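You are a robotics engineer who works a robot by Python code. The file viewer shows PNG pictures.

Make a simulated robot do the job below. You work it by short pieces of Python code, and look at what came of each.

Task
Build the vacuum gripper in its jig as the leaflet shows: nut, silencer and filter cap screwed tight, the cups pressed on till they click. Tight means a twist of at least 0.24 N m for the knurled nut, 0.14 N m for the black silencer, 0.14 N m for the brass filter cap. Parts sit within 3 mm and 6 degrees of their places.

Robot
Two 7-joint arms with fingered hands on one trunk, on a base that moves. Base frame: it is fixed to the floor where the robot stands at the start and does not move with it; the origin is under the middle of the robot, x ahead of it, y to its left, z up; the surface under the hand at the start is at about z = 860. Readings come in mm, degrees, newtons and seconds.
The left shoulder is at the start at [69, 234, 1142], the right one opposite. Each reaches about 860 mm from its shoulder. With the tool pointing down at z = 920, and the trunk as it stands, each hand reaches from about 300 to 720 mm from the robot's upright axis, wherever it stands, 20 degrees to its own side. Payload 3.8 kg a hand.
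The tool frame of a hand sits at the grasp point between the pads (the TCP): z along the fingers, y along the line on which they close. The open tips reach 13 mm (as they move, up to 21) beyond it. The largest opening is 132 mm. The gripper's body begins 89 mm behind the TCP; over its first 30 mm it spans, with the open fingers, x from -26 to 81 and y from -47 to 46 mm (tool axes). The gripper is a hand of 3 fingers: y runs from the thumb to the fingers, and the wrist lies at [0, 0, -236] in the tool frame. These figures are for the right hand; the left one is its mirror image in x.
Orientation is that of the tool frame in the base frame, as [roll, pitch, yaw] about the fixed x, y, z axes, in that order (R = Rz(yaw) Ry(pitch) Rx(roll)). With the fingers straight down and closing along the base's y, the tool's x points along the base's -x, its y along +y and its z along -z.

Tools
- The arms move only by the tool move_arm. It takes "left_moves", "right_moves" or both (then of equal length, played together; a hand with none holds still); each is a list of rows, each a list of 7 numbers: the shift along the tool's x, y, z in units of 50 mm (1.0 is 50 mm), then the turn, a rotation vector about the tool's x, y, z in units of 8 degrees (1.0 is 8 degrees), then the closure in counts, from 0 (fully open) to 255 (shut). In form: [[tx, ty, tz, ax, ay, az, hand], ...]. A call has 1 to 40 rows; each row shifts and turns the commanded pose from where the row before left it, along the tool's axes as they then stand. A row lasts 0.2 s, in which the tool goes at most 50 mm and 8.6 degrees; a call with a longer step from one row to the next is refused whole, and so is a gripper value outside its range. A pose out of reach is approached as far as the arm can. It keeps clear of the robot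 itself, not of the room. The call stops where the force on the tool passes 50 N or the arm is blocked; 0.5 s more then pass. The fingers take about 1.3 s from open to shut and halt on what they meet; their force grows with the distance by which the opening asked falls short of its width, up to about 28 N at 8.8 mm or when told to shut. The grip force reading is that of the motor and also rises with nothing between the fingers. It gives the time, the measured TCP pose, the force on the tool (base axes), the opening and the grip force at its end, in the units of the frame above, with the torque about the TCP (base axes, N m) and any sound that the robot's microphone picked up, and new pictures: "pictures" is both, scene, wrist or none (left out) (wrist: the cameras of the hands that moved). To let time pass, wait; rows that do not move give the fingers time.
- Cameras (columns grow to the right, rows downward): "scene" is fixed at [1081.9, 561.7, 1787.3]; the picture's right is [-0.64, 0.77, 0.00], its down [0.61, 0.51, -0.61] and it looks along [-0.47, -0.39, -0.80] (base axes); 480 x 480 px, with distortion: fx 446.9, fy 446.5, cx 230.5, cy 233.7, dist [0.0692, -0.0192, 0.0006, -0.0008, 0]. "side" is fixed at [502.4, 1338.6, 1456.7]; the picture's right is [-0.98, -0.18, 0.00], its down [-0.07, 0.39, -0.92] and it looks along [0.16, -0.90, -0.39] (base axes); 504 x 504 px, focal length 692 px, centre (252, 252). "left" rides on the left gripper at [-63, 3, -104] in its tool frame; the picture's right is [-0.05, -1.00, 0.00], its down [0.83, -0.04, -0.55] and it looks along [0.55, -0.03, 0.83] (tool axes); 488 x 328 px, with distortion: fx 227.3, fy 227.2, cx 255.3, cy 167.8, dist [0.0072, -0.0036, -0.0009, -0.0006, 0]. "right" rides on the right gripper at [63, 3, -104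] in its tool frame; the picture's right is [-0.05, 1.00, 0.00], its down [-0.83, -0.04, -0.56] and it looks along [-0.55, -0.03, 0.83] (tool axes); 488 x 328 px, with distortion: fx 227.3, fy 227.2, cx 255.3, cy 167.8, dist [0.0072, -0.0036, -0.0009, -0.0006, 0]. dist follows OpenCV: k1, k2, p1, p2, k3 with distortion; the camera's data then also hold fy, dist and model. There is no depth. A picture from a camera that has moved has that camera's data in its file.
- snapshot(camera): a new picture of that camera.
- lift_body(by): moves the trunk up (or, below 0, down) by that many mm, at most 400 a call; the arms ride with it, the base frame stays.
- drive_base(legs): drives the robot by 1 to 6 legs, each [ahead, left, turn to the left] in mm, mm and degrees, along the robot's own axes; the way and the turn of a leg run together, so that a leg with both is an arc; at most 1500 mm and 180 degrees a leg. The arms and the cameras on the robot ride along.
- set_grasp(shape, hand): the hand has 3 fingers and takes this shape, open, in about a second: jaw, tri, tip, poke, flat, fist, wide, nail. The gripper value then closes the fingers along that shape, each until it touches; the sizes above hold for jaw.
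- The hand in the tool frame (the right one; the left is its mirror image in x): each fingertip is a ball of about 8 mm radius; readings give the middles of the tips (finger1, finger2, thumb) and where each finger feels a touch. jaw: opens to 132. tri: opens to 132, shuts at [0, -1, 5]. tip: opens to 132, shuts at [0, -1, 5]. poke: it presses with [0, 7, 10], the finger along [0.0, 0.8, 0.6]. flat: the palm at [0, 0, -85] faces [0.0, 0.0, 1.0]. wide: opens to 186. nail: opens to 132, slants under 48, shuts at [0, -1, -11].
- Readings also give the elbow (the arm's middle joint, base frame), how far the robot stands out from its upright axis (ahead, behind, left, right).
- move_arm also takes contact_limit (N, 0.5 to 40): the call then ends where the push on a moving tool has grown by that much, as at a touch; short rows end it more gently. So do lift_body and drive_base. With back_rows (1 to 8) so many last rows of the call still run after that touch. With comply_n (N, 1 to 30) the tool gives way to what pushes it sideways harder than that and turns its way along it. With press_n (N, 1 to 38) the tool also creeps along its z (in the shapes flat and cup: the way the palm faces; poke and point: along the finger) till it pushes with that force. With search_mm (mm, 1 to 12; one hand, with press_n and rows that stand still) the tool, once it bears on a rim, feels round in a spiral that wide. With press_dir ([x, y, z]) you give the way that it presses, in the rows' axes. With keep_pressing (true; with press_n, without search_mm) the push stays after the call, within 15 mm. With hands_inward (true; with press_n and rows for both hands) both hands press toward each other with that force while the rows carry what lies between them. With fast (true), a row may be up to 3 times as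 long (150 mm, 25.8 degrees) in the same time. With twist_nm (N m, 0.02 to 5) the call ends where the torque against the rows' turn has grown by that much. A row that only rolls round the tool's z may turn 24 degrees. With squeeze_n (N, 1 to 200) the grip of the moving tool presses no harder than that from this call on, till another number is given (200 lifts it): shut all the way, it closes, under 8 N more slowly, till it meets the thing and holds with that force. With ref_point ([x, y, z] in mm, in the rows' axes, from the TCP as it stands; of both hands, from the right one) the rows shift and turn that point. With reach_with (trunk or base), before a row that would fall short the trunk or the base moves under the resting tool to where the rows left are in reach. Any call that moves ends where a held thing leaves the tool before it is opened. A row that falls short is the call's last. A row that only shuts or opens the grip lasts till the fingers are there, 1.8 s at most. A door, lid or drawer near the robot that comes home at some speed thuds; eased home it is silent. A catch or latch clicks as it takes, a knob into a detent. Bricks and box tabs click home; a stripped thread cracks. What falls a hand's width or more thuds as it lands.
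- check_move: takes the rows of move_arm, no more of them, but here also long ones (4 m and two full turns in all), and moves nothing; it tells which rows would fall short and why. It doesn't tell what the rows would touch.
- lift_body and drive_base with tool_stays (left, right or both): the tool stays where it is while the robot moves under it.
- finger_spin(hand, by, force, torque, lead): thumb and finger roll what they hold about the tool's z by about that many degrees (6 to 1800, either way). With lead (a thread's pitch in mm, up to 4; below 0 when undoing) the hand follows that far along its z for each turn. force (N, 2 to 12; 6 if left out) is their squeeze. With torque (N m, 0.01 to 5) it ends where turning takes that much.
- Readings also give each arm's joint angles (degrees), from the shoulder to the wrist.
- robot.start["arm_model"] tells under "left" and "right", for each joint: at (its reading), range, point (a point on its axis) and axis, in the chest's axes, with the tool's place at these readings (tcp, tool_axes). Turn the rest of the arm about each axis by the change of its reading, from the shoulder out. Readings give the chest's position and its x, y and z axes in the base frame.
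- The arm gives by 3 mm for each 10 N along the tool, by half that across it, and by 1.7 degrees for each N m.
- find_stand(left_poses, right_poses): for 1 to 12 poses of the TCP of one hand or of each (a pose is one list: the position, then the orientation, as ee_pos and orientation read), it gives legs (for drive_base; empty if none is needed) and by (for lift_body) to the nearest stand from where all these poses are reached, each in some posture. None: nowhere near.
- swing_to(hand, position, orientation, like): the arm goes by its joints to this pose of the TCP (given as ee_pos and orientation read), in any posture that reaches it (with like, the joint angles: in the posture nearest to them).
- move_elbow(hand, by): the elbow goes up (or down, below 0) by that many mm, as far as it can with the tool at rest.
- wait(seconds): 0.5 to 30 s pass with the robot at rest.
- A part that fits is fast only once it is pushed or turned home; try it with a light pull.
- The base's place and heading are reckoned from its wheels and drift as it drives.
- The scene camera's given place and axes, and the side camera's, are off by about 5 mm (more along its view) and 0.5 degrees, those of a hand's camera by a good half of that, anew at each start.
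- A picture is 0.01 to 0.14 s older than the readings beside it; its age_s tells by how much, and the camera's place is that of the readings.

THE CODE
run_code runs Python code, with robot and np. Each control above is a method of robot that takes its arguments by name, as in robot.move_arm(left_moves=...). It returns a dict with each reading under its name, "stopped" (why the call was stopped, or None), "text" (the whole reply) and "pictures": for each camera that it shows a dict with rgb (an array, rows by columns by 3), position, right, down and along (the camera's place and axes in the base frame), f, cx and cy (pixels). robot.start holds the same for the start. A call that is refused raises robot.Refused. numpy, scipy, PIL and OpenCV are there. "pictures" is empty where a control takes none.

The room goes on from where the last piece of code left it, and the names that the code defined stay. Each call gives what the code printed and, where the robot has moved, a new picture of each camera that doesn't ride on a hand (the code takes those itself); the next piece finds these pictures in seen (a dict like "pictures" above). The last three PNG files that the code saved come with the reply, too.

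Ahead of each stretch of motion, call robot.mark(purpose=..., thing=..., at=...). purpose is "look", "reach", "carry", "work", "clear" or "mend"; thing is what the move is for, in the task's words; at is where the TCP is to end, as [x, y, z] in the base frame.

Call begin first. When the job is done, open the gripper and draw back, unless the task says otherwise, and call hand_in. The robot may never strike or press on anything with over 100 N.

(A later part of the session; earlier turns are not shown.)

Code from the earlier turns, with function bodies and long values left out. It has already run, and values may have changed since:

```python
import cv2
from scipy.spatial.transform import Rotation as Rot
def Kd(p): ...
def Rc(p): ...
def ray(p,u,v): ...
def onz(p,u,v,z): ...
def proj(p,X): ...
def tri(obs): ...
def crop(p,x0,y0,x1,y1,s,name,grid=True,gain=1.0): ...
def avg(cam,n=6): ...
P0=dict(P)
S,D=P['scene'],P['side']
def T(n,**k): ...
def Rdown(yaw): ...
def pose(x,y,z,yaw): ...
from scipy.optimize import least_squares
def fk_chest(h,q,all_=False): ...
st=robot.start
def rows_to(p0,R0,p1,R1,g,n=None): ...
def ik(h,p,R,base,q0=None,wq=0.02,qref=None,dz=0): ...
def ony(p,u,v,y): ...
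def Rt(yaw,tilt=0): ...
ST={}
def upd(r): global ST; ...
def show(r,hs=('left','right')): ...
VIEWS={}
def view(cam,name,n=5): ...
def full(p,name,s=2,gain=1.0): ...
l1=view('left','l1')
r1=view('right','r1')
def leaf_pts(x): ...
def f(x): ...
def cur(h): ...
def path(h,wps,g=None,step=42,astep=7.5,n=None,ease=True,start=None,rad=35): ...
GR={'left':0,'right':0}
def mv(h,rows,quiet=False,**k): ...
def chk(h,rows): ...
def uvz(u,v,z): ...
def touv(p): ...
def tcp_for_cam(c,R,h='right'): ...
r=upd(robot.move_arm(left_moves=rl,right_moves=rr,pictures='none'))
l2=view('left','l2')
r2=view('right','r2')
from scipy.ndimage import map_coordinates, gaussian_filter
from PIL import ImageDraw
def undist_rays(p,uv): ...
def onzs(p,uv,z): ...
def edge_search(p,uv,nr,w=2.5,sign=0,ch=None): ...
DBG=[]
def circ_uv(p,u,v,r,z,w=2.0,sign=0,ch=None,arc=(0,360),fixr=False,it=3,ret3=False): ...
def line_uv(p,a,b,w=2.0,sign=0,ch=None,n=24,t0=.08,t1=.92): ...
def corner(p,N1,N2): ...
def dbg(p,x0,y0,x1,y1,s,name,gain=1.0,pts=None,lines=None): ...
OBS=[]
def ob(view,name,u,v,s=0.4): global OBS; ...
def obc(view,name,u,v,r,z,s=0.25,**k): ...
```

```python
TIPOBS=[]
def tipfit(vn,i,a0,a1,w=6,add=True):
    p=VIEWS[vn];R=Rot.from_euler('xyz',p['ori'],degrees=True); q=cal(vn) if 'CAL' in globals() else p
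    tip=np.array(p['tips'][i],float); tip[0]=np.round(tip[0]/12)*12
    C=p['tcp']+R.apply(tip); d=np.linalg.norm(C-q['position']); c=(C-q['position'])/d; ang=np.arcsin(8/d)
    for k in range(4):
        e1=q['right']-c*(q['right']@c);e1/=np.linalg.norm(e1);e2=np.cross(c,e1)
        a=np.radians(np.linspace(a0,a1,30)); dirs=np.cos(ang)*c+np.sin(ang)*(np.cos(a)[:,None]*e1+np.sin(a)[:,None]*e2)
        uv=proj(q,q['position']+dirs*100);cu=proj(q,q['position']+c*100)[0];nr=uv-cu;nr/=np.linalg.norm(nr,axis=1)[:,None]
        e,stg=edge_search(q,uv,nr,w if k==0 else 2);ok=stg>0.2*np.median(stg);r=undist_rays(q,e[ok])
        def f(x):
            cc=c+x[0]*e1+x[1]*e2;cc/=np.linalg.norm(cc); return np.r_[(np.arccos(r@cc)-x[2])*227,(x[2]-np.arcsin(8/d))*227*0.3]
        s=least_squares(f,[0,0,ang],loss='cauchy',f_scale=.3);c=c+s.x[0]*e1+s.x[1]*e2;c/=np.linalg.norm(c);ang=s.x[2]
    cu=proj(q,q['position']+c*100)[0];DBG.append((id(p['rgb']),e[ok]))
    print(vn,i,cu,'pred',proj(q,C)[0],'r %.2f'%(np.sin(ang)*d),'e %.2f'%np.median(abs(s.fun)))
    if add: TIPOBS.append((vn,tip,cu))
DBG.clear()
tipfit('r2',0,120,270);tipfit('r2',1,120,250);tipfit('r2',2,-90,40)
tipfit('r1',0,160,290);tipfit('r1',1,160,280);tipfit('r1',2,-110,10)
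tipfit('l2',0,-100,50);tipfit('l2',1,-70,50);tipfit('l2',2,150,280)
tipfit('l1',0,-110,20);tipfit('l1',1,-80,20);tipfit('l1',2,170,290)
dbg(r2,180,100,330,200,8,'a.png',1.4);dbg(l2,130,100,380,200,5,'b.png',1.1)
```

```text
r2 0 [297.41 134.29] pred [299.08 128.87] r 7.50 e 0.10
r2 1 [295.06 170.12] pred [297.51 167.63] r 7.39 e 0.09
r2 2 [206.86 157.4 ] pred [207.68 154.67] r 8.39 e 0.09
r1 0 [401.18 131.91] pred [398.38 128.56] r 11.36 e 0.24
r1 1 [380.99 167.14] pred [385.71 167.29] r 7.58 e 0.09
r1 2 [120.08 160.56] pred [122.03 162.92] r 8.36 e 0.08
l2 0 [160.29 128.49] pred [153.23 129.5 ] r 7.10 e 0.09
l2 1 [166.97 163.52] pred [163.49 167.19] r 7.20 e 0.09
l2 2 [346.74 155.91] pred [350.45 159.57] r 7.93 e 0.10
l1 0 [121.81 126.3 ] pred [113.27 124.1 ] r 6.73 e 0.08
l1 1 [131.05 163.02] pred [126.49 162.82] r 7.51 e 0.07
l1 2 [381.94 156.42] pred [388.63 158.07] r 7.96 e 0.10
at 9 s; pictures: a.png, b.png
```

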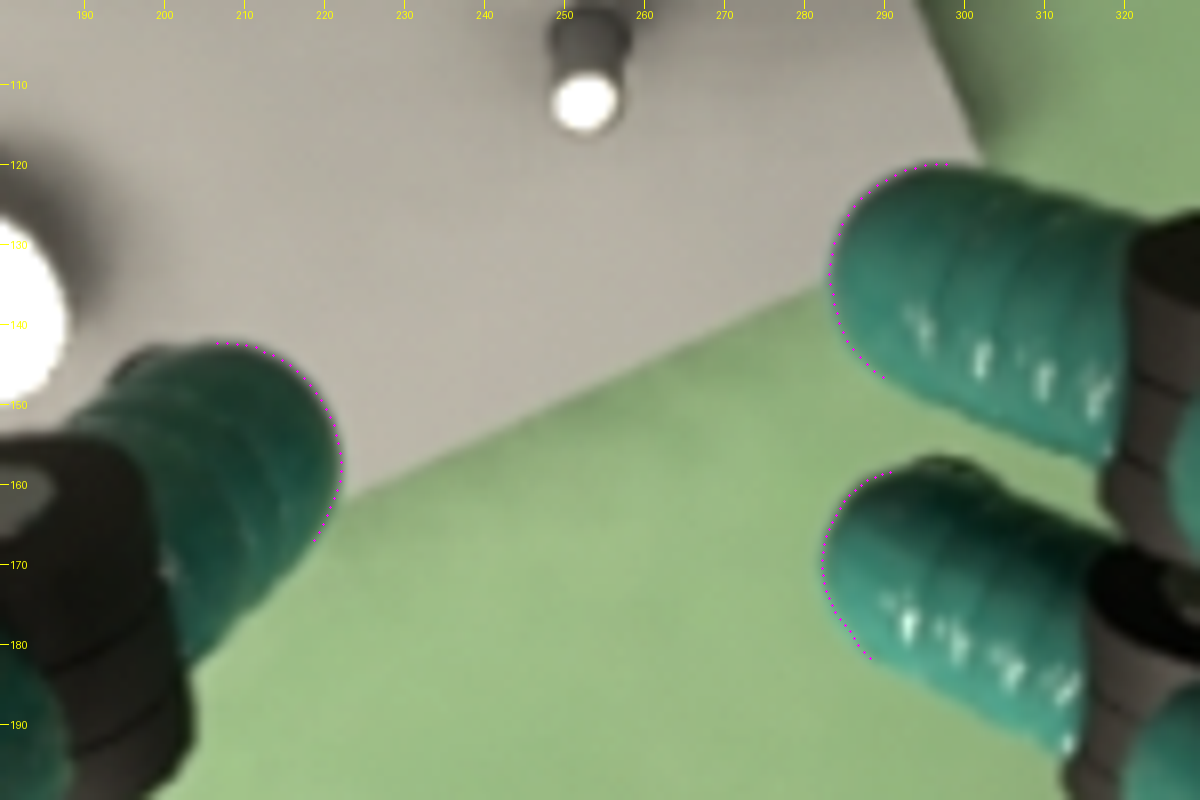

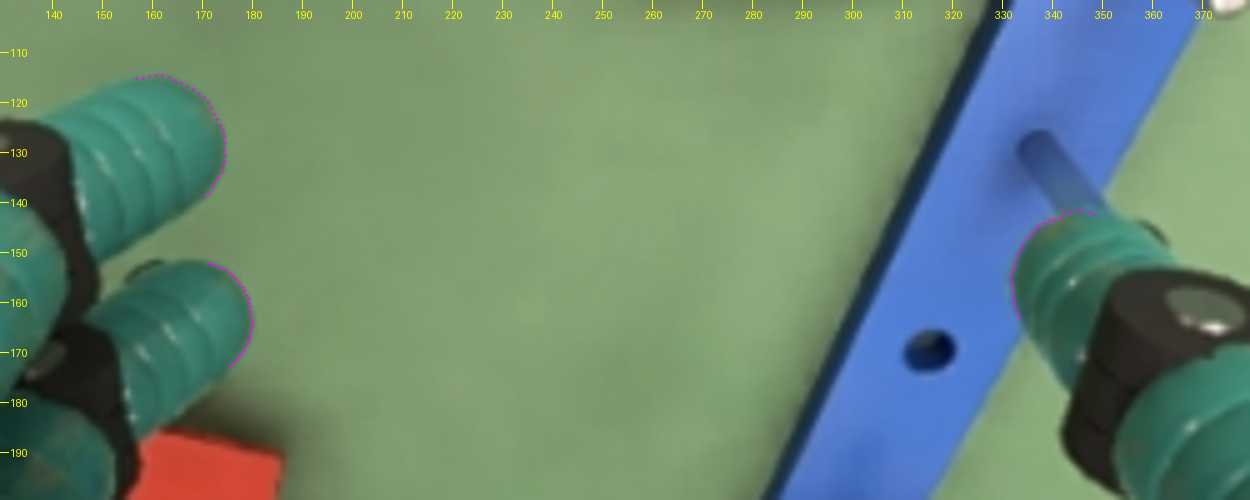

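```python
TIPOBS=[t for t in TIPOBS if not(t[0]=='r1' and t[1][0]>6)]
NOM={}
for h,sg in(('left',-1),('right',1)):
    vs=[p for p in VIEWS.values() if p['cam']==h]
    NOM[h]=(np.array([63.*sg,3,-104]),Rot.concatenate([Rot.from_euler('xyz',p['ori'],degrees=True).inv()*Rot.from_matrix(Rc(p)) for p in vs]).mean())
NOM['right']=(np.array([63.5,3,-104.6]),NOM['right'][1]);NOM['left']=(np.array([-63.,3,-104.6]),NOM['left'][1])
def toolpose(p):
    t,Rn=NOM[p['cam']]
    Ra=Rot.from_euler('xyz',p['ori'],degrees=True);Rb=Rot.from_matrix(Rc(p))*Rn.inv()
    R=Rot.concatenate([Ra,Rb]).mean(); return (p['tcp']+p['position']-R.apply(t))/2,R
def fproj(p,pos,Rm,X):
    Xc=(X-pos)@Rm; x=Xc[:,0]/Xc[:,2];y=Xc[:,1]/Xc[:,2]; K,d=Kd(p); r2_=x*x+y*y; k=1+d[0]*r2_+d[1]*r2_**2
    return np.c_[K[0,0]*(x*k+2*d[2]*x*y+d[3]*(r2_+2*x*x))+K[0,2],K[1,1]*(y*k+d[2]*(r2_+2*y*y)+2*d[3]*x*y)+K[1,2]]
CAL={'left':np.zeros(6),'right':np.zeros(6),'scene':np.zeros(6),'side':np.zeros(6),'pre':np.zeros(3)};VC={};LM={}
def campose(p,cal_,vc):
    c=p['cam'];x=cal_[c]
    if c in('scene','side'): return p['position']+x[:3],Rot.from_rotvec(np.radians(x[3:])).as_matrix()@Rc(p),None
    if '_tp' not in p: p['_tp']=toolpose(p)
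    T_,R=p['_tp']; T_=T_+vc[:3];R=Rot.from_rotvec(np.radians(vc[3:]))*R
    if p.get('pre'):
        z=Rot.from_euler('z',cal_['pre'][2],degrees=True);T_=z.apply(T_)+np.r_[cal_['pre'][:2],0];R=z*R
    t,Rn=NOM[c]
    return T_+R.apply(t+x[:3]),(R*Rot.from_rotvec(np.radians(x[3:]))*Rn).as_matrix(),(T_,R)
def cal(v):
    p=VIEWS[v] if isinstance(v,str) else v
    pos,Rm,tp=campose(p,CAL,VC.get(v,np.zeros(6)) if isinstance(v,str) else np.zeros(6))
    q=dict(p);q.update(position=pos,right=Rm[:,0],down=Rm[:,1],along=Rm[:,2]);q['tp']=tp;return q
SAMEZ=[['jA','jB','jC','jD'],['p1','p2','p3','p4'],['d1','d2'],['g1','g2','g3'],['sp1','sp2','sp3','sp4'],['cup1','cup2','cup3','cup4']]
PRIOR=[] # (name, axis, value, sigma)
def BA(verbose=True):
    from scipy.sparse import lil_matrix
    names=sorted({o[1] for o in OBS if sum(1 for q in OBS if q[1]==o[1])>1})
    obs=[o for o in OBS if o[1] in names]
    for n in names:
        if n not in LM: LM[n]=tri([(cal(o[0]),o[2],o[3]) for o in obs if o[1]==n])[0]
    vs=sorted({o[0] for o in obs}); hv=[v for v in vs if VIEWS[v]['cam'] in('left','right')]
    cams=['left','right','scene','side']
    x0=np.r_[np.concatenate([CAL[c] for c in cams]),CAL['pre'],np.concatenate([VC.get(v,np.zeros(6)) for v in hv]),np.concatenate([LM[n] for n in names])]
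    ni={n:i for i,n in enumerate(names)}
    byv={v:(np.array([ni[o[1]] for o in obs if o[0]==v]),np.array([o[2:4] for o in obs if o[0]==v]),np.array([o[4] for o in obs if o[0]==v])) for v in vs}
    def unpack(x):
        c={k:x[6*i:6*i+6] for i,k in enumerate(cams)};c['pre']=x[24:27]
        vc={v:x[27+6*i:33+6*i] for i,v in enumerate(hv)};return c,vc,x[27+6*len(hv):].reshape(-1,3)
    def f(x,det=False):
        c,vc,X=unpack(x);res=[];dd={}
        for v in vs:
            pos,Rm,_=campose(VIEWS[v],c,vc.get(v,np.zeros(6)));i,uv,sg=byv[v];e=fproj(VIEWS[v],pos,Rm,X[i])-uv;dd[v]=e
            e=(e/sg[:,None]).ravel();res.append(np.sign(e)*np.sqrt(8*(np.sqrt(1+e*e/4)-1)))
        te=[]
        for v,tip,uv in TIPOBS:
            h=VIEWS[v]['cam'];t,Rn=NOM[h];e=fproj(VIEWS[v],t+c[h][:3],(Rot.from_rotvec(np.radians(c[h][3:]))*Rn).as_matrix(),tip[None])[0]-uv;te.append(e);res.append(e/1.2)
        for h in('left','right'): res.append(c[h]/[3,3,3,.35,.35,.35])
        for h in('scene','side'): res.append(c[h]/[10,10,10,.7,.7,.7])
        res.append(c['pre']/[8,8,.7])
        for v in hv: res.append(vc[v]/[.45,.45,.45,.06,.06,.06])
        for g in SAMEZ:
            z=np.array([X[ni[n],2] for n in g if n in ni]);res.append((z-z.mean())/.15)
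        for n,ax,val,sg in PRIOR: res.append([(X[ni[n],ax]-val)/sg])
        return (dd,te) if det else np.concatenate(res)
    s=least_squares(f,x0,method='lm',x_scale='jac')
    c,vc,X=unpack(s.x);CAL.update(c);VC.update(vc);LM.update({n:X[i] for n,i in ni.items()})
    sd=np.sqrt(np.diag(np.linalg.inv(s.jac.T@s.jac)));sc,_,sX=unpack(sd)
    dd,te=f(s.x,True)
    print('cost',round(2*s.cost,1),'dof',len(s.fun)-len(s.x))
    for k in('left','right'): print(k,CAL[k],'+-',sc[k])
    if verbose:
        for k in('scene','side','pre'): print(k,CAL[k])
        for v in vs: print(v,'rms %.2f'%np.sqrt((dd[v]**2).mean()),vc.get(v,''),[(names[i],e.round(1).tolist()) for i,e in zip(byv[v][0],dd[v]) if abs(e).max()>0.9])
        print('tips',np.array(te).round(1).tolist())
        for n in names: print(n,LM[n],'+-',sX[ni[n]].round(1),'uv',touv(LM[n])[:2].round(1))
BA()
```

```text
cost 77.5 dof 168
left [-2.14  1.56 -6.44  0.43 -0.18 -0.01] +- [0.46 0.55 0.54 0.15 0.14 0.11]
right [ 1.    0.94 -0.43 -0.06  0.04 -0.42] +- [0.44 0.46 0.57 0.12 0.09 0.11]
scene [-6.36 -1.43 -1.83  0.52 -0.14  0.27]
side [-6.78 -5.23 -4.74  0.24 -0.33 -0.04]
pre [-1.33 -5.71  0.06]
D rms 0.24  [('sil', [0.1, -1.0])]
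L0 rms 0.08 [ 0.08  0.31  0.07  0.02 -0.01  0.  ] []
R0 rms 0.09 [-0.09 -0.32  0.05 -0.04 -0.   -0.01] []
S rms 0.20  []
l1 rms 0.22 [ 0.26 -0.28 -0.01 -0.   -0.01  0.02] []
l2 rms 0.17 [-0.28 -0.07  0.15 -0.03  0.01 -0.02] []
r1 rms 0.12 [ 0.36  0.25 -0.17  0.03 -0.01  0.03] []
r2 rms 0.12 [-0.32  0.18 -0.05  0.02  0.02 -0.  ] []
rA rms 0.01 [ 0.   -0.04 -0.02 -0.    0.   -0.  ] []
tips [[0.2, -1.5], [0.8, 0.9], [-0.6, 0.2], [-0.8, 0.0], [-1.1, 0.8], [-0.9, -0.9], [1.5, 0.3], [-0.0, 0.3], [-1.0, 0.0], [1.5, 0.0], [-0.6, 0.7]]
bh [669.37 312.42 871.66] +- [0.7 0.6 1. ] uv [527.6 517. ]
cap [ 555.97 -274.98  901.5 ] +- [1.  1.  1.2] uv [615.7 -74.7]
cup1 [ 659.27 -173.48  909.4 ] +- [1.1 1.9 1.3] uv [679.5  55.4]
cup2 [ 633.06 -249.19  909.4 ] +- [1.2 2.1 1.3] uv [679.9 -24.8]
cup3 [ 607.18 -324.89  909.4 ] +- [1.3 2.2 1.3] uv [ 680.6 -104.8]
cup4 [ 581.07 -400.72  909.4 ] +- [1.4 2.4 1.3] uv [ 681.2 -185. ]
d1 [ 421.55 -144.81  894.67] +- [0.5 0.5 0.9] uv [445.7   3.4]
d2 [440.79 -88.74 894.64] +- [0.5 0.5 0.9] uv [445.2  62.7]
g1 [626.61 484.18 874.06] +- [0.9 0.8 1. ] uv [430.2 664.8]
g2 [635.89 510.72 874.02] +- [1.1 1.2 1. ] uv [430.1 692.9]
g3 [645.02 537.23 874.03] +- [1.1 1.2 1. ] uv [430. 721.]
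green [ 398.02 -210.67  911.81] +- [0.7 0.8 1.2] uv [445.4 -66.5]
jA [539.03  40.97 870.05] +- [0.6 0.6 0.7] uv [494.8 217.7]
jB [587.52 181.73 870.07] +- [0.7 0.7 0.7] uv [493.8 366.6]
jC [699.47 143.51 870.05] +- [0.7 0.7 0.7] uv [612.1 367.7]
jD [650.79   2.75 870.04] +- [0.7 0.7 0.7] uv [612.9 218.8]
nut [ 455.13 -320.77  891.03] +- [1.  1.2 1.5] uv [ 535.8 -151.4]
p1 [579.22 341.2  906.41] +- [0.8 0.6 0.8] uv [433.  514.2]
p2 [620.47 328.1  906.41] +- [0.8 0.6 0.8] uv [476.3 515.6]
p3 [718.89 296.82 906.45] +- [0.7 0.7 0.8] uv [579.5 518.8]
p4 [760.12 283.4  906.47] +- [0.5 0.6 0.8] uv [622.8 519.8]
sil [ 556.45 -191.76  919.91] +- [0.9 0.6 1. ] uv [588.6   4. ]
sp1 [ 564.75 -133.41  899.39] +- [0.7 0.5 0.9] uv [577.   61.8]
sp2 [ 618.11 -142.49  899.4 ] +- [0.9 0.7 0.9] uv [630.3  70.9]
sp3 [ 534.07 -393.12  899.41] +- [1.5 2.3 0.9] uv [ 634.3 -193.4]
sp4 [ 447.59 -381.8   899.41] +- [1.4 2.2 0.9] uv [ 549.  -211.5]
washer [ 512.64 -124.03  886.25] +- [0.7 0.5 1. ] uv [524.7  53.3]
wbk [930.5  226.6  897.17] +- [1.1 1.6 1.7] uv [802.4 522.8]
wbr [1042.69  163.37  898.16] +- [1.2 1.8 2. ] uv [929.2 500.4]
wh [986.83 194.97 890.75] +- [1.  0.9 1.2] uv [866.  511.7]
white [ 375.95 -276.31  911.34] +- [0.8 1.  1.3] uv [ 446.4 -135.7]
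at 9 s; pictures: none, as the robot has not moved
```

```python
S2=view('scene','S2');D2=view('side','D2');DBG.clear()
q=cal('l2')
def line3(q,a,b,z,**k):
    N=line_uv(q,a,b,**k); e=DBG[-1][1]; X=onzs(q,e,z); 
    # line = plane through camera cut with z
    d=np.cross(N,[0,0,1]);d/=np.linalg.norm(d); m=np.median(X,0); n2=np.array([N[0],N[1],0]); m=m-n2*((m-q['position'])@N)/(n2@n2)
    return m,d
def ang(d): return (np.degrees(np.arctan2(d[1],d[0]))+90)%180-90
for z in (871,872,873):
    a=line3(q,(256.6,3),(258.5,92),z);b=line3(q,(331,3),(319.5,90),z);c=line3(q,(260,94),(318,92),z)
    h2=circ_uv(q,289.6,79.4,4.3,z,ret3=True);h1=circ_uv(q,293.5,1.5,4.3,z,ret3=True,arc=(100,260))
    print(z,a[0],ang(a[1]),b[0],ang(b[1]),c[0],ang(c[1]),h2,h1)
sc=circ_uv(q,307.5,55,4.5,940);print(sc)
crop(S2,205,330,275,395,10,'a.png');crop(D2,145,290,225,350,10,'b.png');dbg(q,240,0,400,120,6,'c.png')
```

```text
871 [794.98 374.74 871.  ] -0.10728987838683679 [793.79 318.54 871.  ] -0.0232070422828059 [756.36 346.66 871.  ] 89.83173457563146 (array([768.41, 346.67, 871.  ]), np.float64(4.447812917317549), np.float64(0.008505490021386493)) (array([825.19, 346.58, 871.  ]), np.float64(4.658113383213335), np.float64(0.00037846917510458175))
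872 [795.09 374.75 872.  ] -0.10728987838683679 [793.9  318.81 872.  ] -0.0232070422828059 [756.64 346.81 872.  ] 89.83173457563146 (array([768.65, 346.82, 872.  ]), np.float64(4.429363369982366), np.float64(0.008618397836303042)) (array([825.14, 346.73, 872.  ]), np.float64(4.628131301785118), np.float64(0.002976327838351203))
873 [795.19 374.76 873.  ] -0.10728987838683679 [794.   319.09 873.  ] -0.0232070422828059 [756.92 346.95 873.  ] 89.83173457563146 (array([768.87, 346.97, 873.  ]), np.float64(4.409928056482019), np.float64(0.008618313440101073)) (array([825.11, 346.87, 873.  ]), np.float64(4.611836312055991), np.float64(0.002189704686826576))
(array([307.61,  55.12]), np.float64(3.989185624506628), np.float64(0.08760707858500273))
at 9 s; pictures: a.png, b.png, c.png
```

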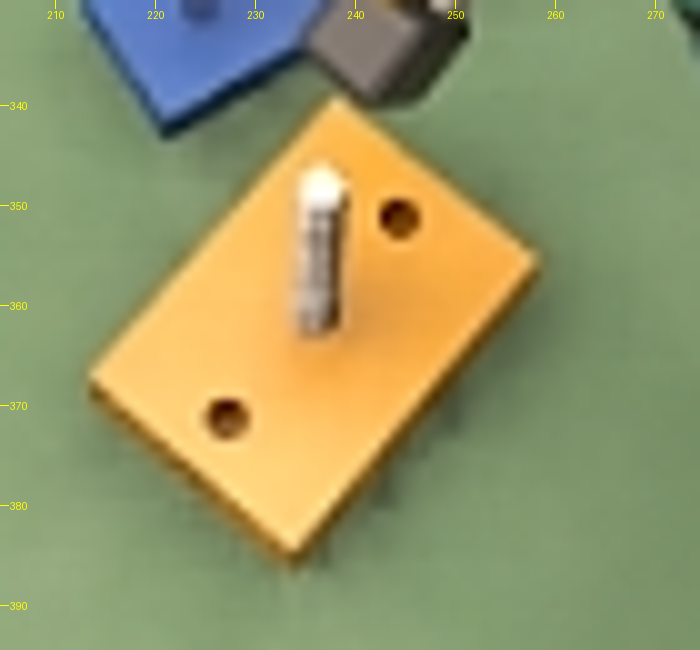

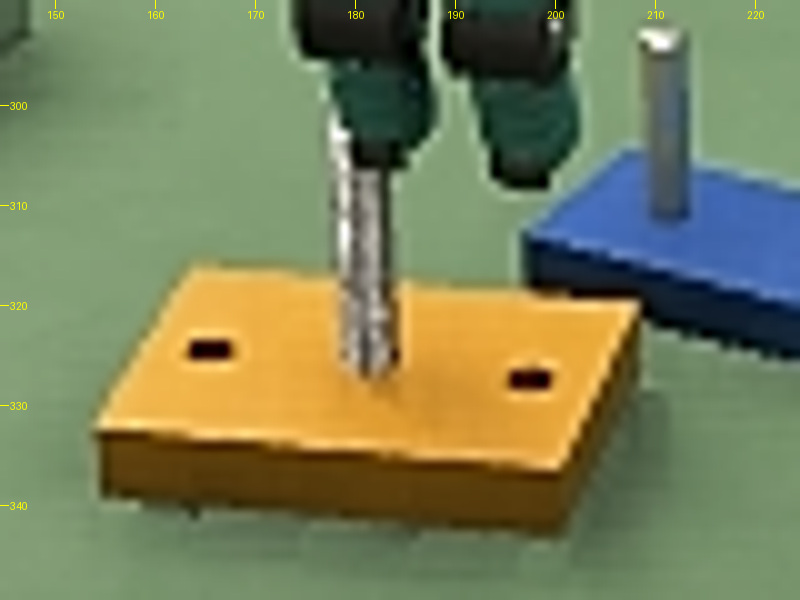

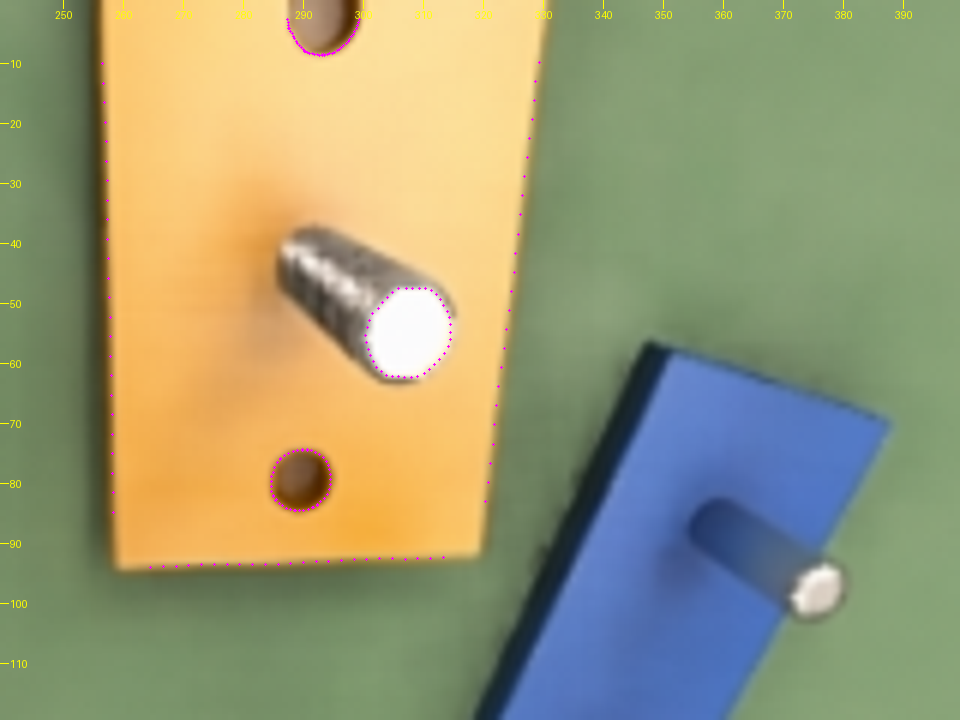

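```python
def G(w): return float(np.clip((132.1-w)/0.5235,0,255))
robot.mark(purpose='reach',thing='yellow plate',at=[796.8,346.8,874.5])
rows=path('left',[([796.8,346.8,960],Rdown(180)),([796.8,346.8,895],None)],g=G(70),step=30,rad=20)
if chk('left',rows): mv('left',rows)
l3=view('left','l3');full(l3,'a.png',3)
```

```text
6 rows: every row is in reach
left fingertips at the last pose, as now bent (base frame): [[808.0, 400.0, 890.0], [784.0, 400.0, 890.0], [796.0, 293.0, 892.0]]
stopped: None | clock 11.1
left pos [794.8, 346.7, 895.6] ori [-179.9, -0.1, 179.9] F [-0.1, 0.0, 0.2] M [-0.01, 0.01, -0.01] w 69.7 g 0.0
   tips [[-11.9, 43.4, 5.0], [12.0, 43.7, 5.0], [-0.1, -44.1, 3.9]] q [88.7, 94.6, -74.5, 107.2, -81.8, 77.9, -30.0]
   extra {"left joints allow a turn about the tool's z of": [140.0, -200.0]}
at 11 s; pictures: scene, side, a.png
```

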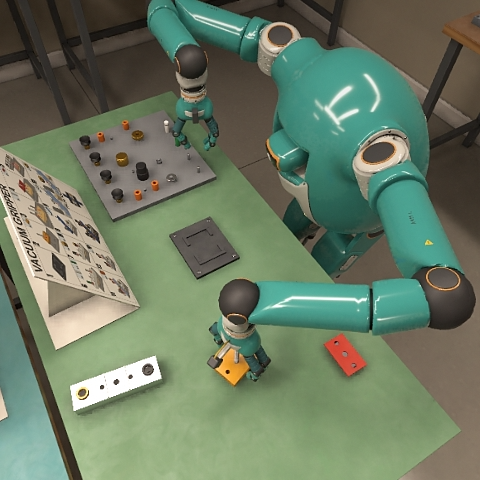

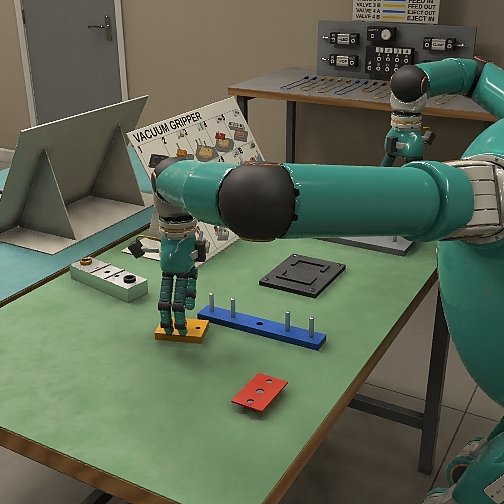

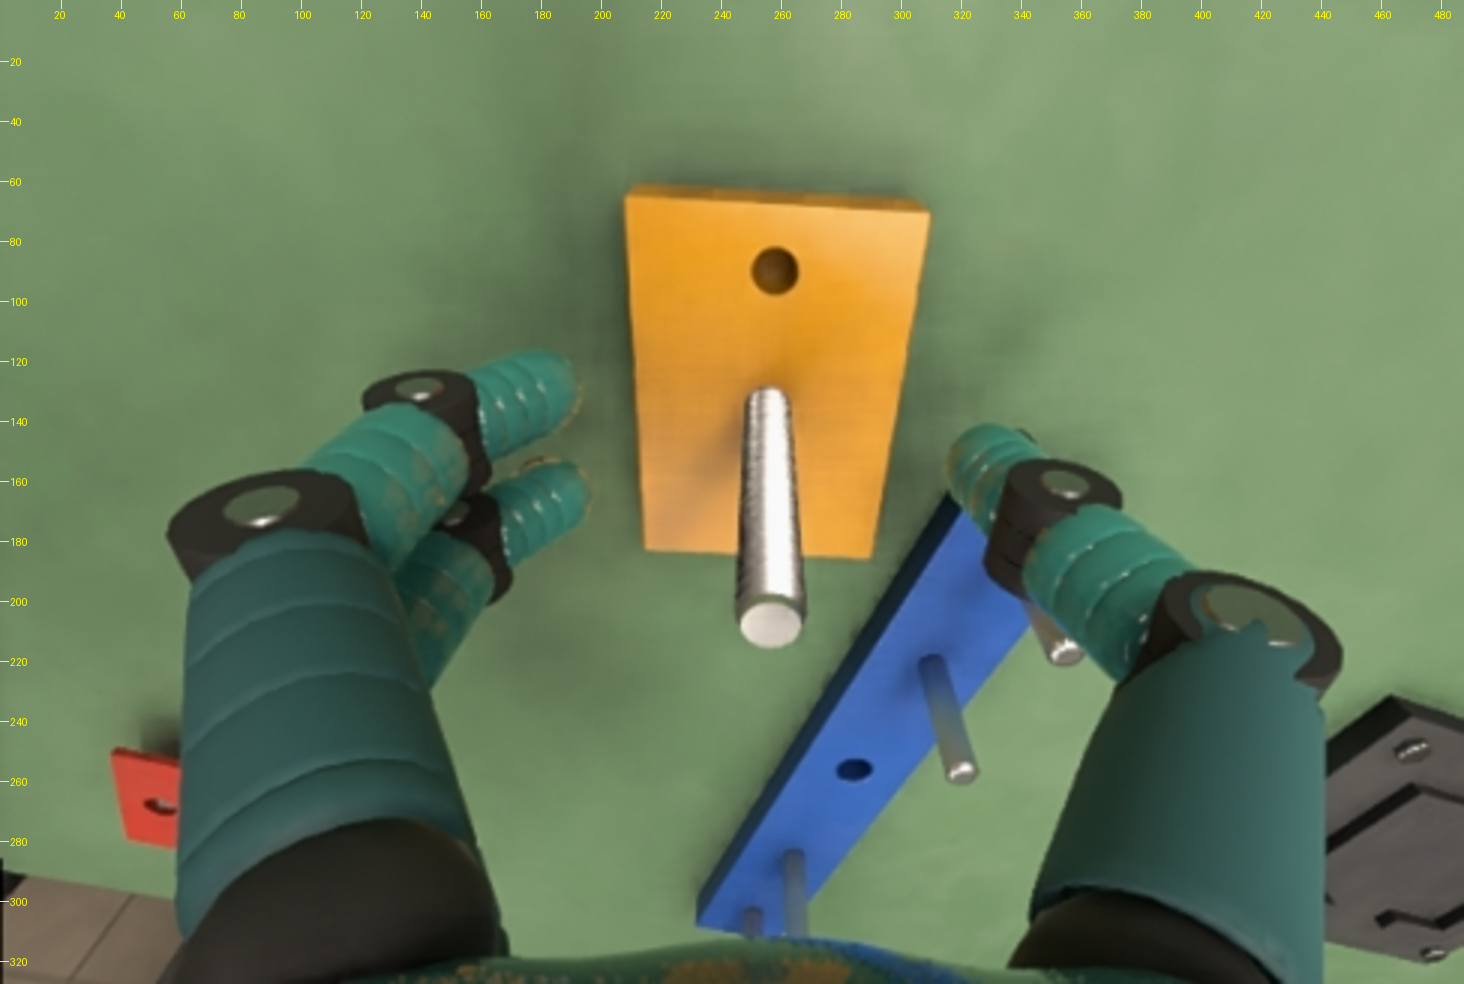

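```python
def quad(q,c,z,w=2.5):
    Ns=[line_uv(q,c[i],c[(i+1)%4],w) for i in range(4)]
    return [corner(q,Ns[i-1],Ns[i]) for i in range(4)]
DBG.clear();q=cal('l3')
cs=quad(q,[(207.8,65),(310,70.5),(289.8,185.5),(214.2,182.3)],872)
for n,c in zip(['yA','yB','yC','yD'],cs): ob('l3',n,*c,.25);print(n,c,onz(q,*c,872))
q2=cal('l2');Ns=[line_uv(q2,(256.6,3),(258.5,92)),line_uv(q2,(260,94),(318,92)),line_uv(q2,(331,3),(319.5,90))]
ob('l2','yD',*corner(q2,Ns[0],Ns[1]),.25);ob('l2','yC',*corner(q2,Ns[2],Ns[1]),.25)
obc('l3','yh1',258,89.7,4.5,872);obc('l2','yh1',293.5,1.5,4.5,872,arc=(100,260),fixr=True,s=.4);obc('l2','yh2',289.6,79.4,4.5,872)
obc('l3','ystud',256.5,207.7,4,938);obc('l2','ystud',307.5,55,4,938);obc('l3','bh',284.3,256,5.5,872);obc('l3','p3',320,257.3,3,906.5,s=.5)
ob('S2','ystud',236.7,348);ob('S2','yh2',244.4,351.2);ob('S2','yh1',227.2,371.2);ob('S2','yC',238,338.6);ob('S2','yD',258.8,355.2);ob('S2','yA',233.8,384.6);ob('S2','yB',213,366.8)
ob('D2','yh1',165.4,324.4);ob('D2','yh2',197.4,327.4);ob('D2','yA',153.7,332.3);ob('D2','yD',200.6,336.5);ob('D2','yC',208.6,319.6);ob('D2','yB',163.6,315.7)
SAMEZ.append(['yA','yB','yC','yD','yh1','yh2'])
tipfit('l3',0,-100,70);tipfit('l3',1,-50,70);tipfit('l3',2,150,280)
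BA(False)
for n in ['yA','yB','yC','yD','yh1','yh2','ystud','bh','jA']: print(n,LM[n])
print(cal('l3')['tp'][0],VC['l3'])
```

```text
yA [207.59  64.59] [836.24 374.84 872.  ]
yB [309.84  70.58] [836.02 318.61 872.  ]
yC [289.81 185.59] [755.19 318.73 872.  ]
yD [214.67 183.  ] [755.14 374.91 872.  ]
l3 yh1 [257.89  90.08] d [-0.11  0.38] r 4.28 e 0.01
l2 yh1 [293.56   1.17] d [ 0.06 -0.33] r 4.50 e 0.00
l2 yh2 [289.67  79.61] d [0.07 0.21] r 4.29 e 0.01
l3 ystud [256.45 208.07] d [-0.05  0.37] r 3.77 e 0.01
l2 ystud [307.61  55.13] d [0.11 0.13] r 3.85 e 0.09
l3 bh [284.24 256.16] d [-0.06  0.16] r 5.40 e 0.06
l3 p3 [320.25 257.18] d [ 0.25 -0.12] r 2.67 e 0.21
l3 0 [178.28 129.26] pred [177.43 127.41] r 7.01 e 0.25
l3 1 [180.67 165.25] pred [182.37 164.36] r 8.41 e 0.12
l3 2 [329.08 154.05] pred [330.93 154.25] r 7.73 e 0.09
cost 92.0 dof 211
left [-2.29  1.34 -6.62  0.43 -0.15  0.01] +- [0.39 0.44 0.48 0.12 0.12 0.1 ]
right [ 1.02  0.96 -0.48 -0.06  0.03 -0.41] +- [0.44 0.46 0.56 0.12 0.09 0.1 ]
yA [836.88 374.42 873.39]
yB [836.63 318.68 873.43]
yC [756.53 318.85 873.42]
yD [756.6  374.58 873.4 ]
yh1 [824.83 346.58 873.42]
yh2 [768.66 346.73 873.4 ]
ystud [796.91 346.8  940.67]
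bh [669.19 312.22 871.94]
jA [538.93  40.9  870.35]
[794.43 346.74 895.57] [ 0.33  0.03 -0.05 -0.   -0.   -0.01]
at 11 s; pictures: none, as the robot has not moved
```

```python
q=cal('l3');N=line_uv(q,(212,61.2),(305,66.5),1.5)
mid=(LM['yA']+LM['yB'])/2
zb=mid[2]-((mid-q['position'])@N)/N[2];print('plate bottom z',zb)
EST={'left':cal('l3')['tp'],'right':cal('r2')['tp']}
def cur(h): return EST[h][0].copy(),EST[h][1]
def integ(p,R,rows):
    p=p.copy()
    for w in rows: p=p+R.apply(np.array(w[:3])*50);R=R*Rot.from_rotvec(np.radians(np.array(w[3:6])*8))
    return p,R
def measure(h):
    p=robot.snapshot(camera=h)['pictures'][h];p.update(cam=h,tcp=np.array(ST[h+'_ee_pos']),ori=np.array(ST[h+'_orientation']));return toolpose(p)
def fuse(h,rows,free=True):
    m,Rm=measure(h)
    p,R=integ(*EST[h],rows);dp=m-p;dr=(Rm*R.inv()).as_rotvec()
    k=0.4 if free and np.linalg.norm(dp)<2.2 and np.degrees(np.linalg.norm(dr))<0.6 else 1.0
    EST[h]=(p+k*dp,Rot.from_rotvec(k*dr)*R); return dp,np.degrees(dr),k
def mv(h,rows,quiet=False,**k):
    k.setdefault('pictures','none')
    r=upd(robot.move_arm(**{h+'_moves':rows},**k)); GR[h]=rows[-1][6]
    d=fuse(h,rows,r['stopped'] is None and 'press_n' not in k and 'comply_n' not in k and 'ref_point' not in k)
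    if not quiet: show(r,(h,)); print('   est',EST[h][0],EST[h][1].as_euler('xyz',degrees=True),'innov',*d)
    return r
def mv2(rl,rr,**k):
    k.setdefault('pictures','none')
    r=upd(robot.move_arm(left_moves=rl,right_moves=rr,**k));GR.update(left=rl[-1][6],right=rr[-1][6]);show(r)
    for h,w in(('left',rl),('right',rr)): d=fuse(h,w,r['stopped'] is None);print(h,'est',EST[h][0],EST[h][1].as_euler('xyz',degrees=True),'innov',*d)
    return r
_view=view
def view(cam,name,n=5):
    p=_view(cam,name,n)
    if cam in('left','right'): p['_tp']=(EST[cam][0].copy(),EST[cam][1])
    return p
def still(g,n=1): return [[0,0,0,0,0,0,float(g)] for i in range(n)]
rows=path('left',[([796.7,346.7,875.2],Rdown(179.9))],step=12)
mv('left',rows)
robot.mark(purpose='carry',thing='yellow plate',at=[619,92,886])
r=mv('left',still(255,1));print(r['text'])
l4=view('left','l4');full(l4,'a.png',3)
```

```text
plate bottom z 860.1365306376065
stopped: None | clock 12.1
left pos [797.9, 346.5, 876.5] ori [-179.9, -0.1, 179.9] F [-0.6, -0.1, -0.5] M [-0.01, -0.02, 0.02] w 70.2 g 0.1
   tips [[-11.9, 43.4, 5.0], [12.0, 43.7, 5.0], [-0.1, -44.1, 3.9]] q [86.8, 93.3, -75.2, 106.4, -83.3, 75.6, -30.0]
   extra {"left joints allow a turn about the tool's z of": [140.0, -200.0]}
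   est [797.08 346.44 875.89] [-179.97   -0.06  179.89] innov [ 0.96 -0.65  1.74] [-0.07  0.15 -0.03] 0.4
stopped: None | clock 13.6
left pos [797.9, 346.3, 876.2] ori [-179.9, -0.1, 179.9] F [-0.8, -0.7, 0.2] M [0.01, 0.0, 0.01] w 50.1 g 28.5
   tips [[-12.3, 34.5, 5.2], [11.4, 34.3, 5.1], [0.3, -33.0, 4.2]] q [86.8, 93.3, -75.2, 106.4, -83.3, 75.6, -29.9]
   extra {'left_mean force': [0.04, 0.3, 0.05], 'left_touch': [[-12.1, 27.6, 4.2], [12.7, 28.8, 5.3], [0.1, -26.4, 4.4]], 'right_mean force': [-0.01, 0.0, -0.08], "left joints allow a turn about the tool's z of": [140.0, -200.0]}
   est [797.3  346.2  876.19] [-179.97   -0.09  179.88] innov [ 0.53 -0.61  0.74] [-0.01  0.09 -0.02] 0.4
clock: 13.6
left_ee_pos: [797.9, 346.3, 876.2]
left_orientation: [-179.9, -0.1, 179.9]
left_ft_force: [-0.8, -0.7, 0.2]
left_mean force: [0.04, 0.3, 0.05]
left_moment: [0.01, 0.0, 0.01]
left_gripper_width: 50.1
left_grip_force: 28.5
left_shape: jaw
left_fingertips: [[-12.3, 34.5, 5.2], [11.4, 34.3, 5.1], [0.3, -33.0, 4.2]]
left_touch: [[-12.1, 27.6, 4.2], [12.7, 28.8, 5.3], [0.1, -26.4, 4.4]]
left_joint angles: [86.8, 93.3, -75.2, 106.4, -83.3, 75.6, -29.9]
left_elbow: [630.3, 584.6, 1181.3]
right_ee_pos: [438.3, -90.6, 974.3]
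right_orientation: [-180.0, 0.1, -134.0]
right_ft_force: [0.5, 0.3, -0.1]
right_mean force: [-0.01, 0.0, -0.08]
right_moment: [-0.02, 0.01, -0.03]
right_gripper_width: 32.6
right_grip_force: 0.1
right_shape: tip
right_fingertips: [[11.5, 24.2, 5.9], [-12.6, 24.4, 4.8], [-0.4, -26.3, 4.0]]
right_joint angles: [100.7, 71.2, -59.1, 136.9, 104.8, -93.6, -72.9]
right_elbow: [278.2, -343.9, 1184.1]
left joints allow a turn about the tool's z of: [140.0, -200.0]
trunk travel left (down, up): [-425.0, 57.0]
robot x, y, heading: [211.3, 198.4, -27.1]
stands out: [536.0, 280.0, 603.0, 520.0]
chest position: [233.7, 188.8, 1128.7]
chest axes: [[0.839, -0.4242, -0.3407], [0.4512, 0.8924, 0.0], [0.3041, -0.1537, 0.9402]]
at 14 s; pictures: scene, side, a.png
```

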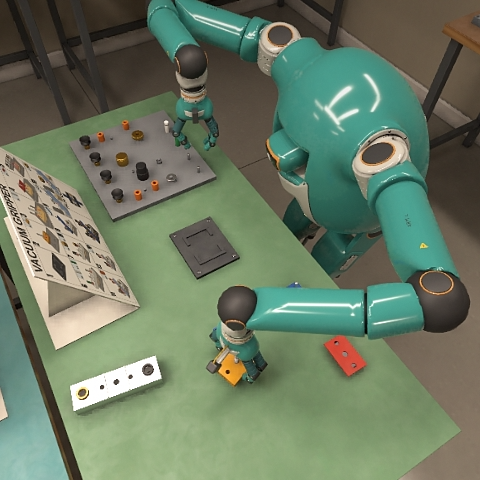

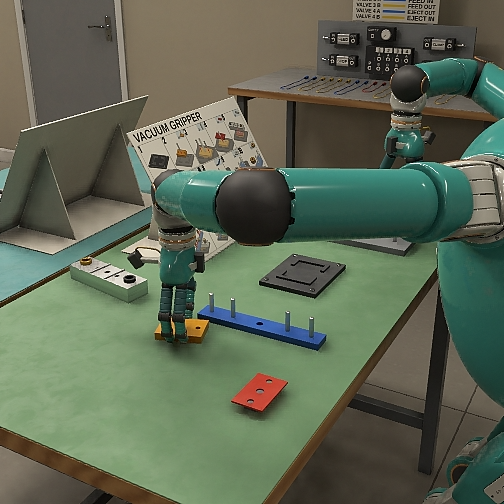

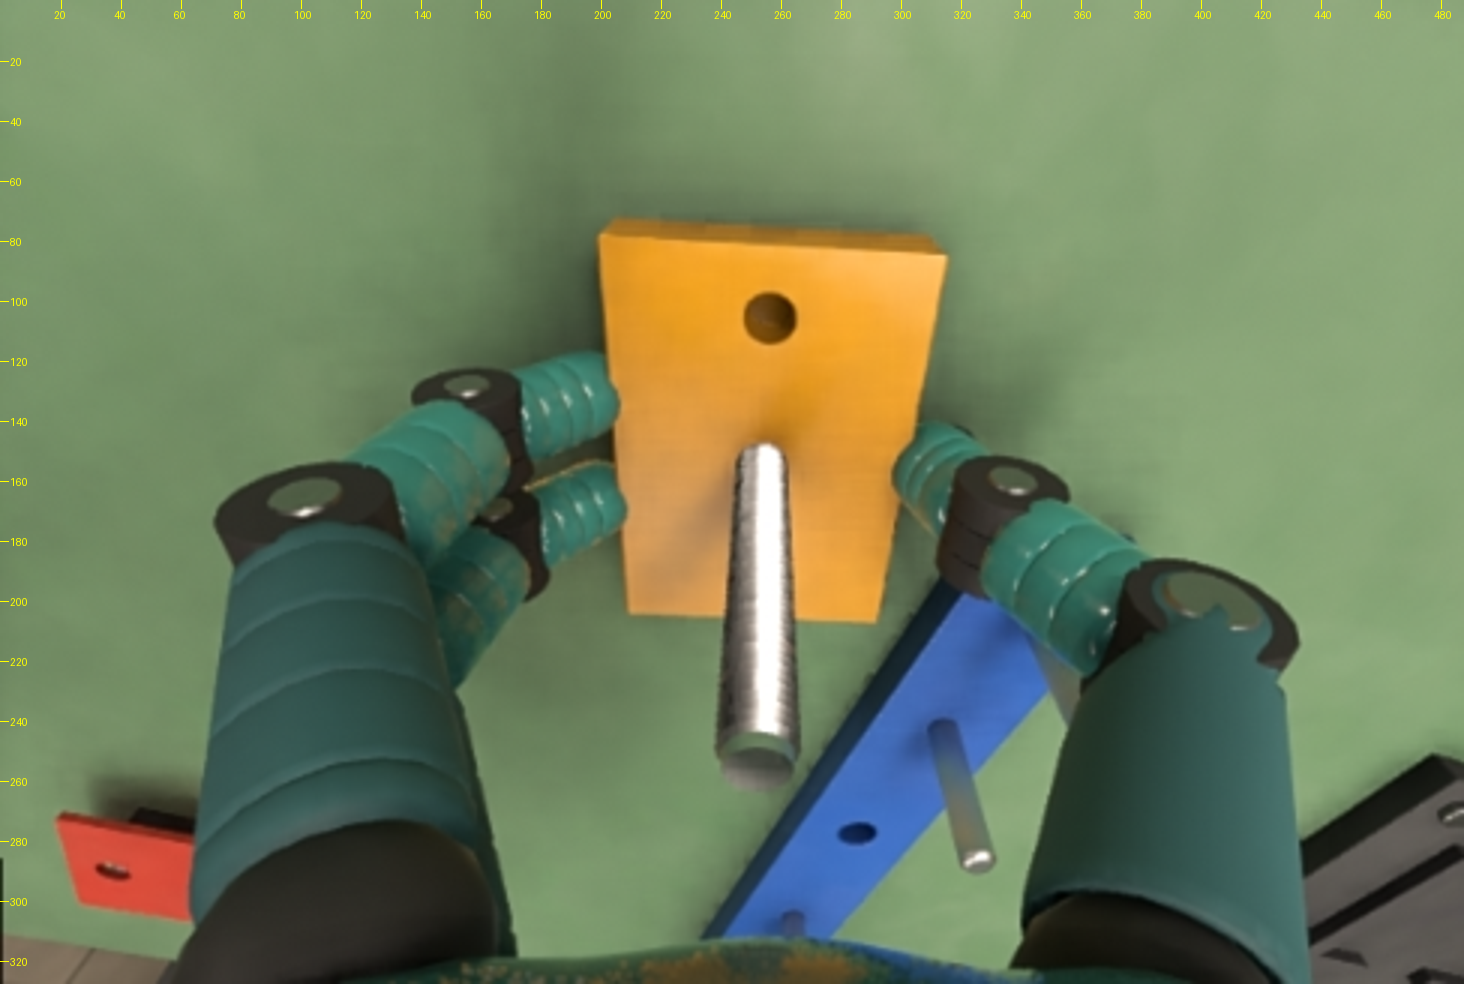

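```python
JC=np.mean([LM[n] for n in('jA','jB','jC','jD')],0);JH=-18.86;print(JC)
p0,_=cur('left')
Rj=Rdown(JH+270)
rows=path('left',[(p0+[0,0,70],None),([JC[0],JC[1],950],Rj),([JC[0],JC[1],908],None)],step=36,rad=30)
if chk('left',rows): mv('left',rows)
l5=view('left','l5');full(l5,'a.png',3)
```

```text
[619.08  92.14 870.36]
14 rows: every row is in reach
left fingertips at the last pose, as now bent (base frame): [[592.0, 115.0, 901.0], [584.0, 92.0, 901.0], [651.0, 82.0, 903.0]]
stopped: None | clock 16.9
left pos [621.2, 93.7, 906.3] ori [-179.8, 0.2, -108.9] F [0.8, 0.3, -2.3] M [0.0, 0.0, -0.02] w 50.1 g 28.5
   tips [[-12.3, 34.5, 5.2], [11.4, 34.3, 5.1], [0.3, -33.0, 4.2]] q [107.6, 55.8, -79.4, 117.7, -85.6, 83.2, 93.0]
   extra {'left_touch': [[-12.2, 30.1, 4.8], [11.4, 28.3, 5.4], [-0.1, -27.5, 4.2]], "left joints allow a turn about the tool's z of": [260.0, -80.0]}
   est [620.79  92.53 906.04] [-179.8     0.2  -108.93] innov [ 1.71  0.39 -1.96] [ 0.13 -0.26 -0.07] 1.0
at 17 s; pictures: scene, side, a.png
```

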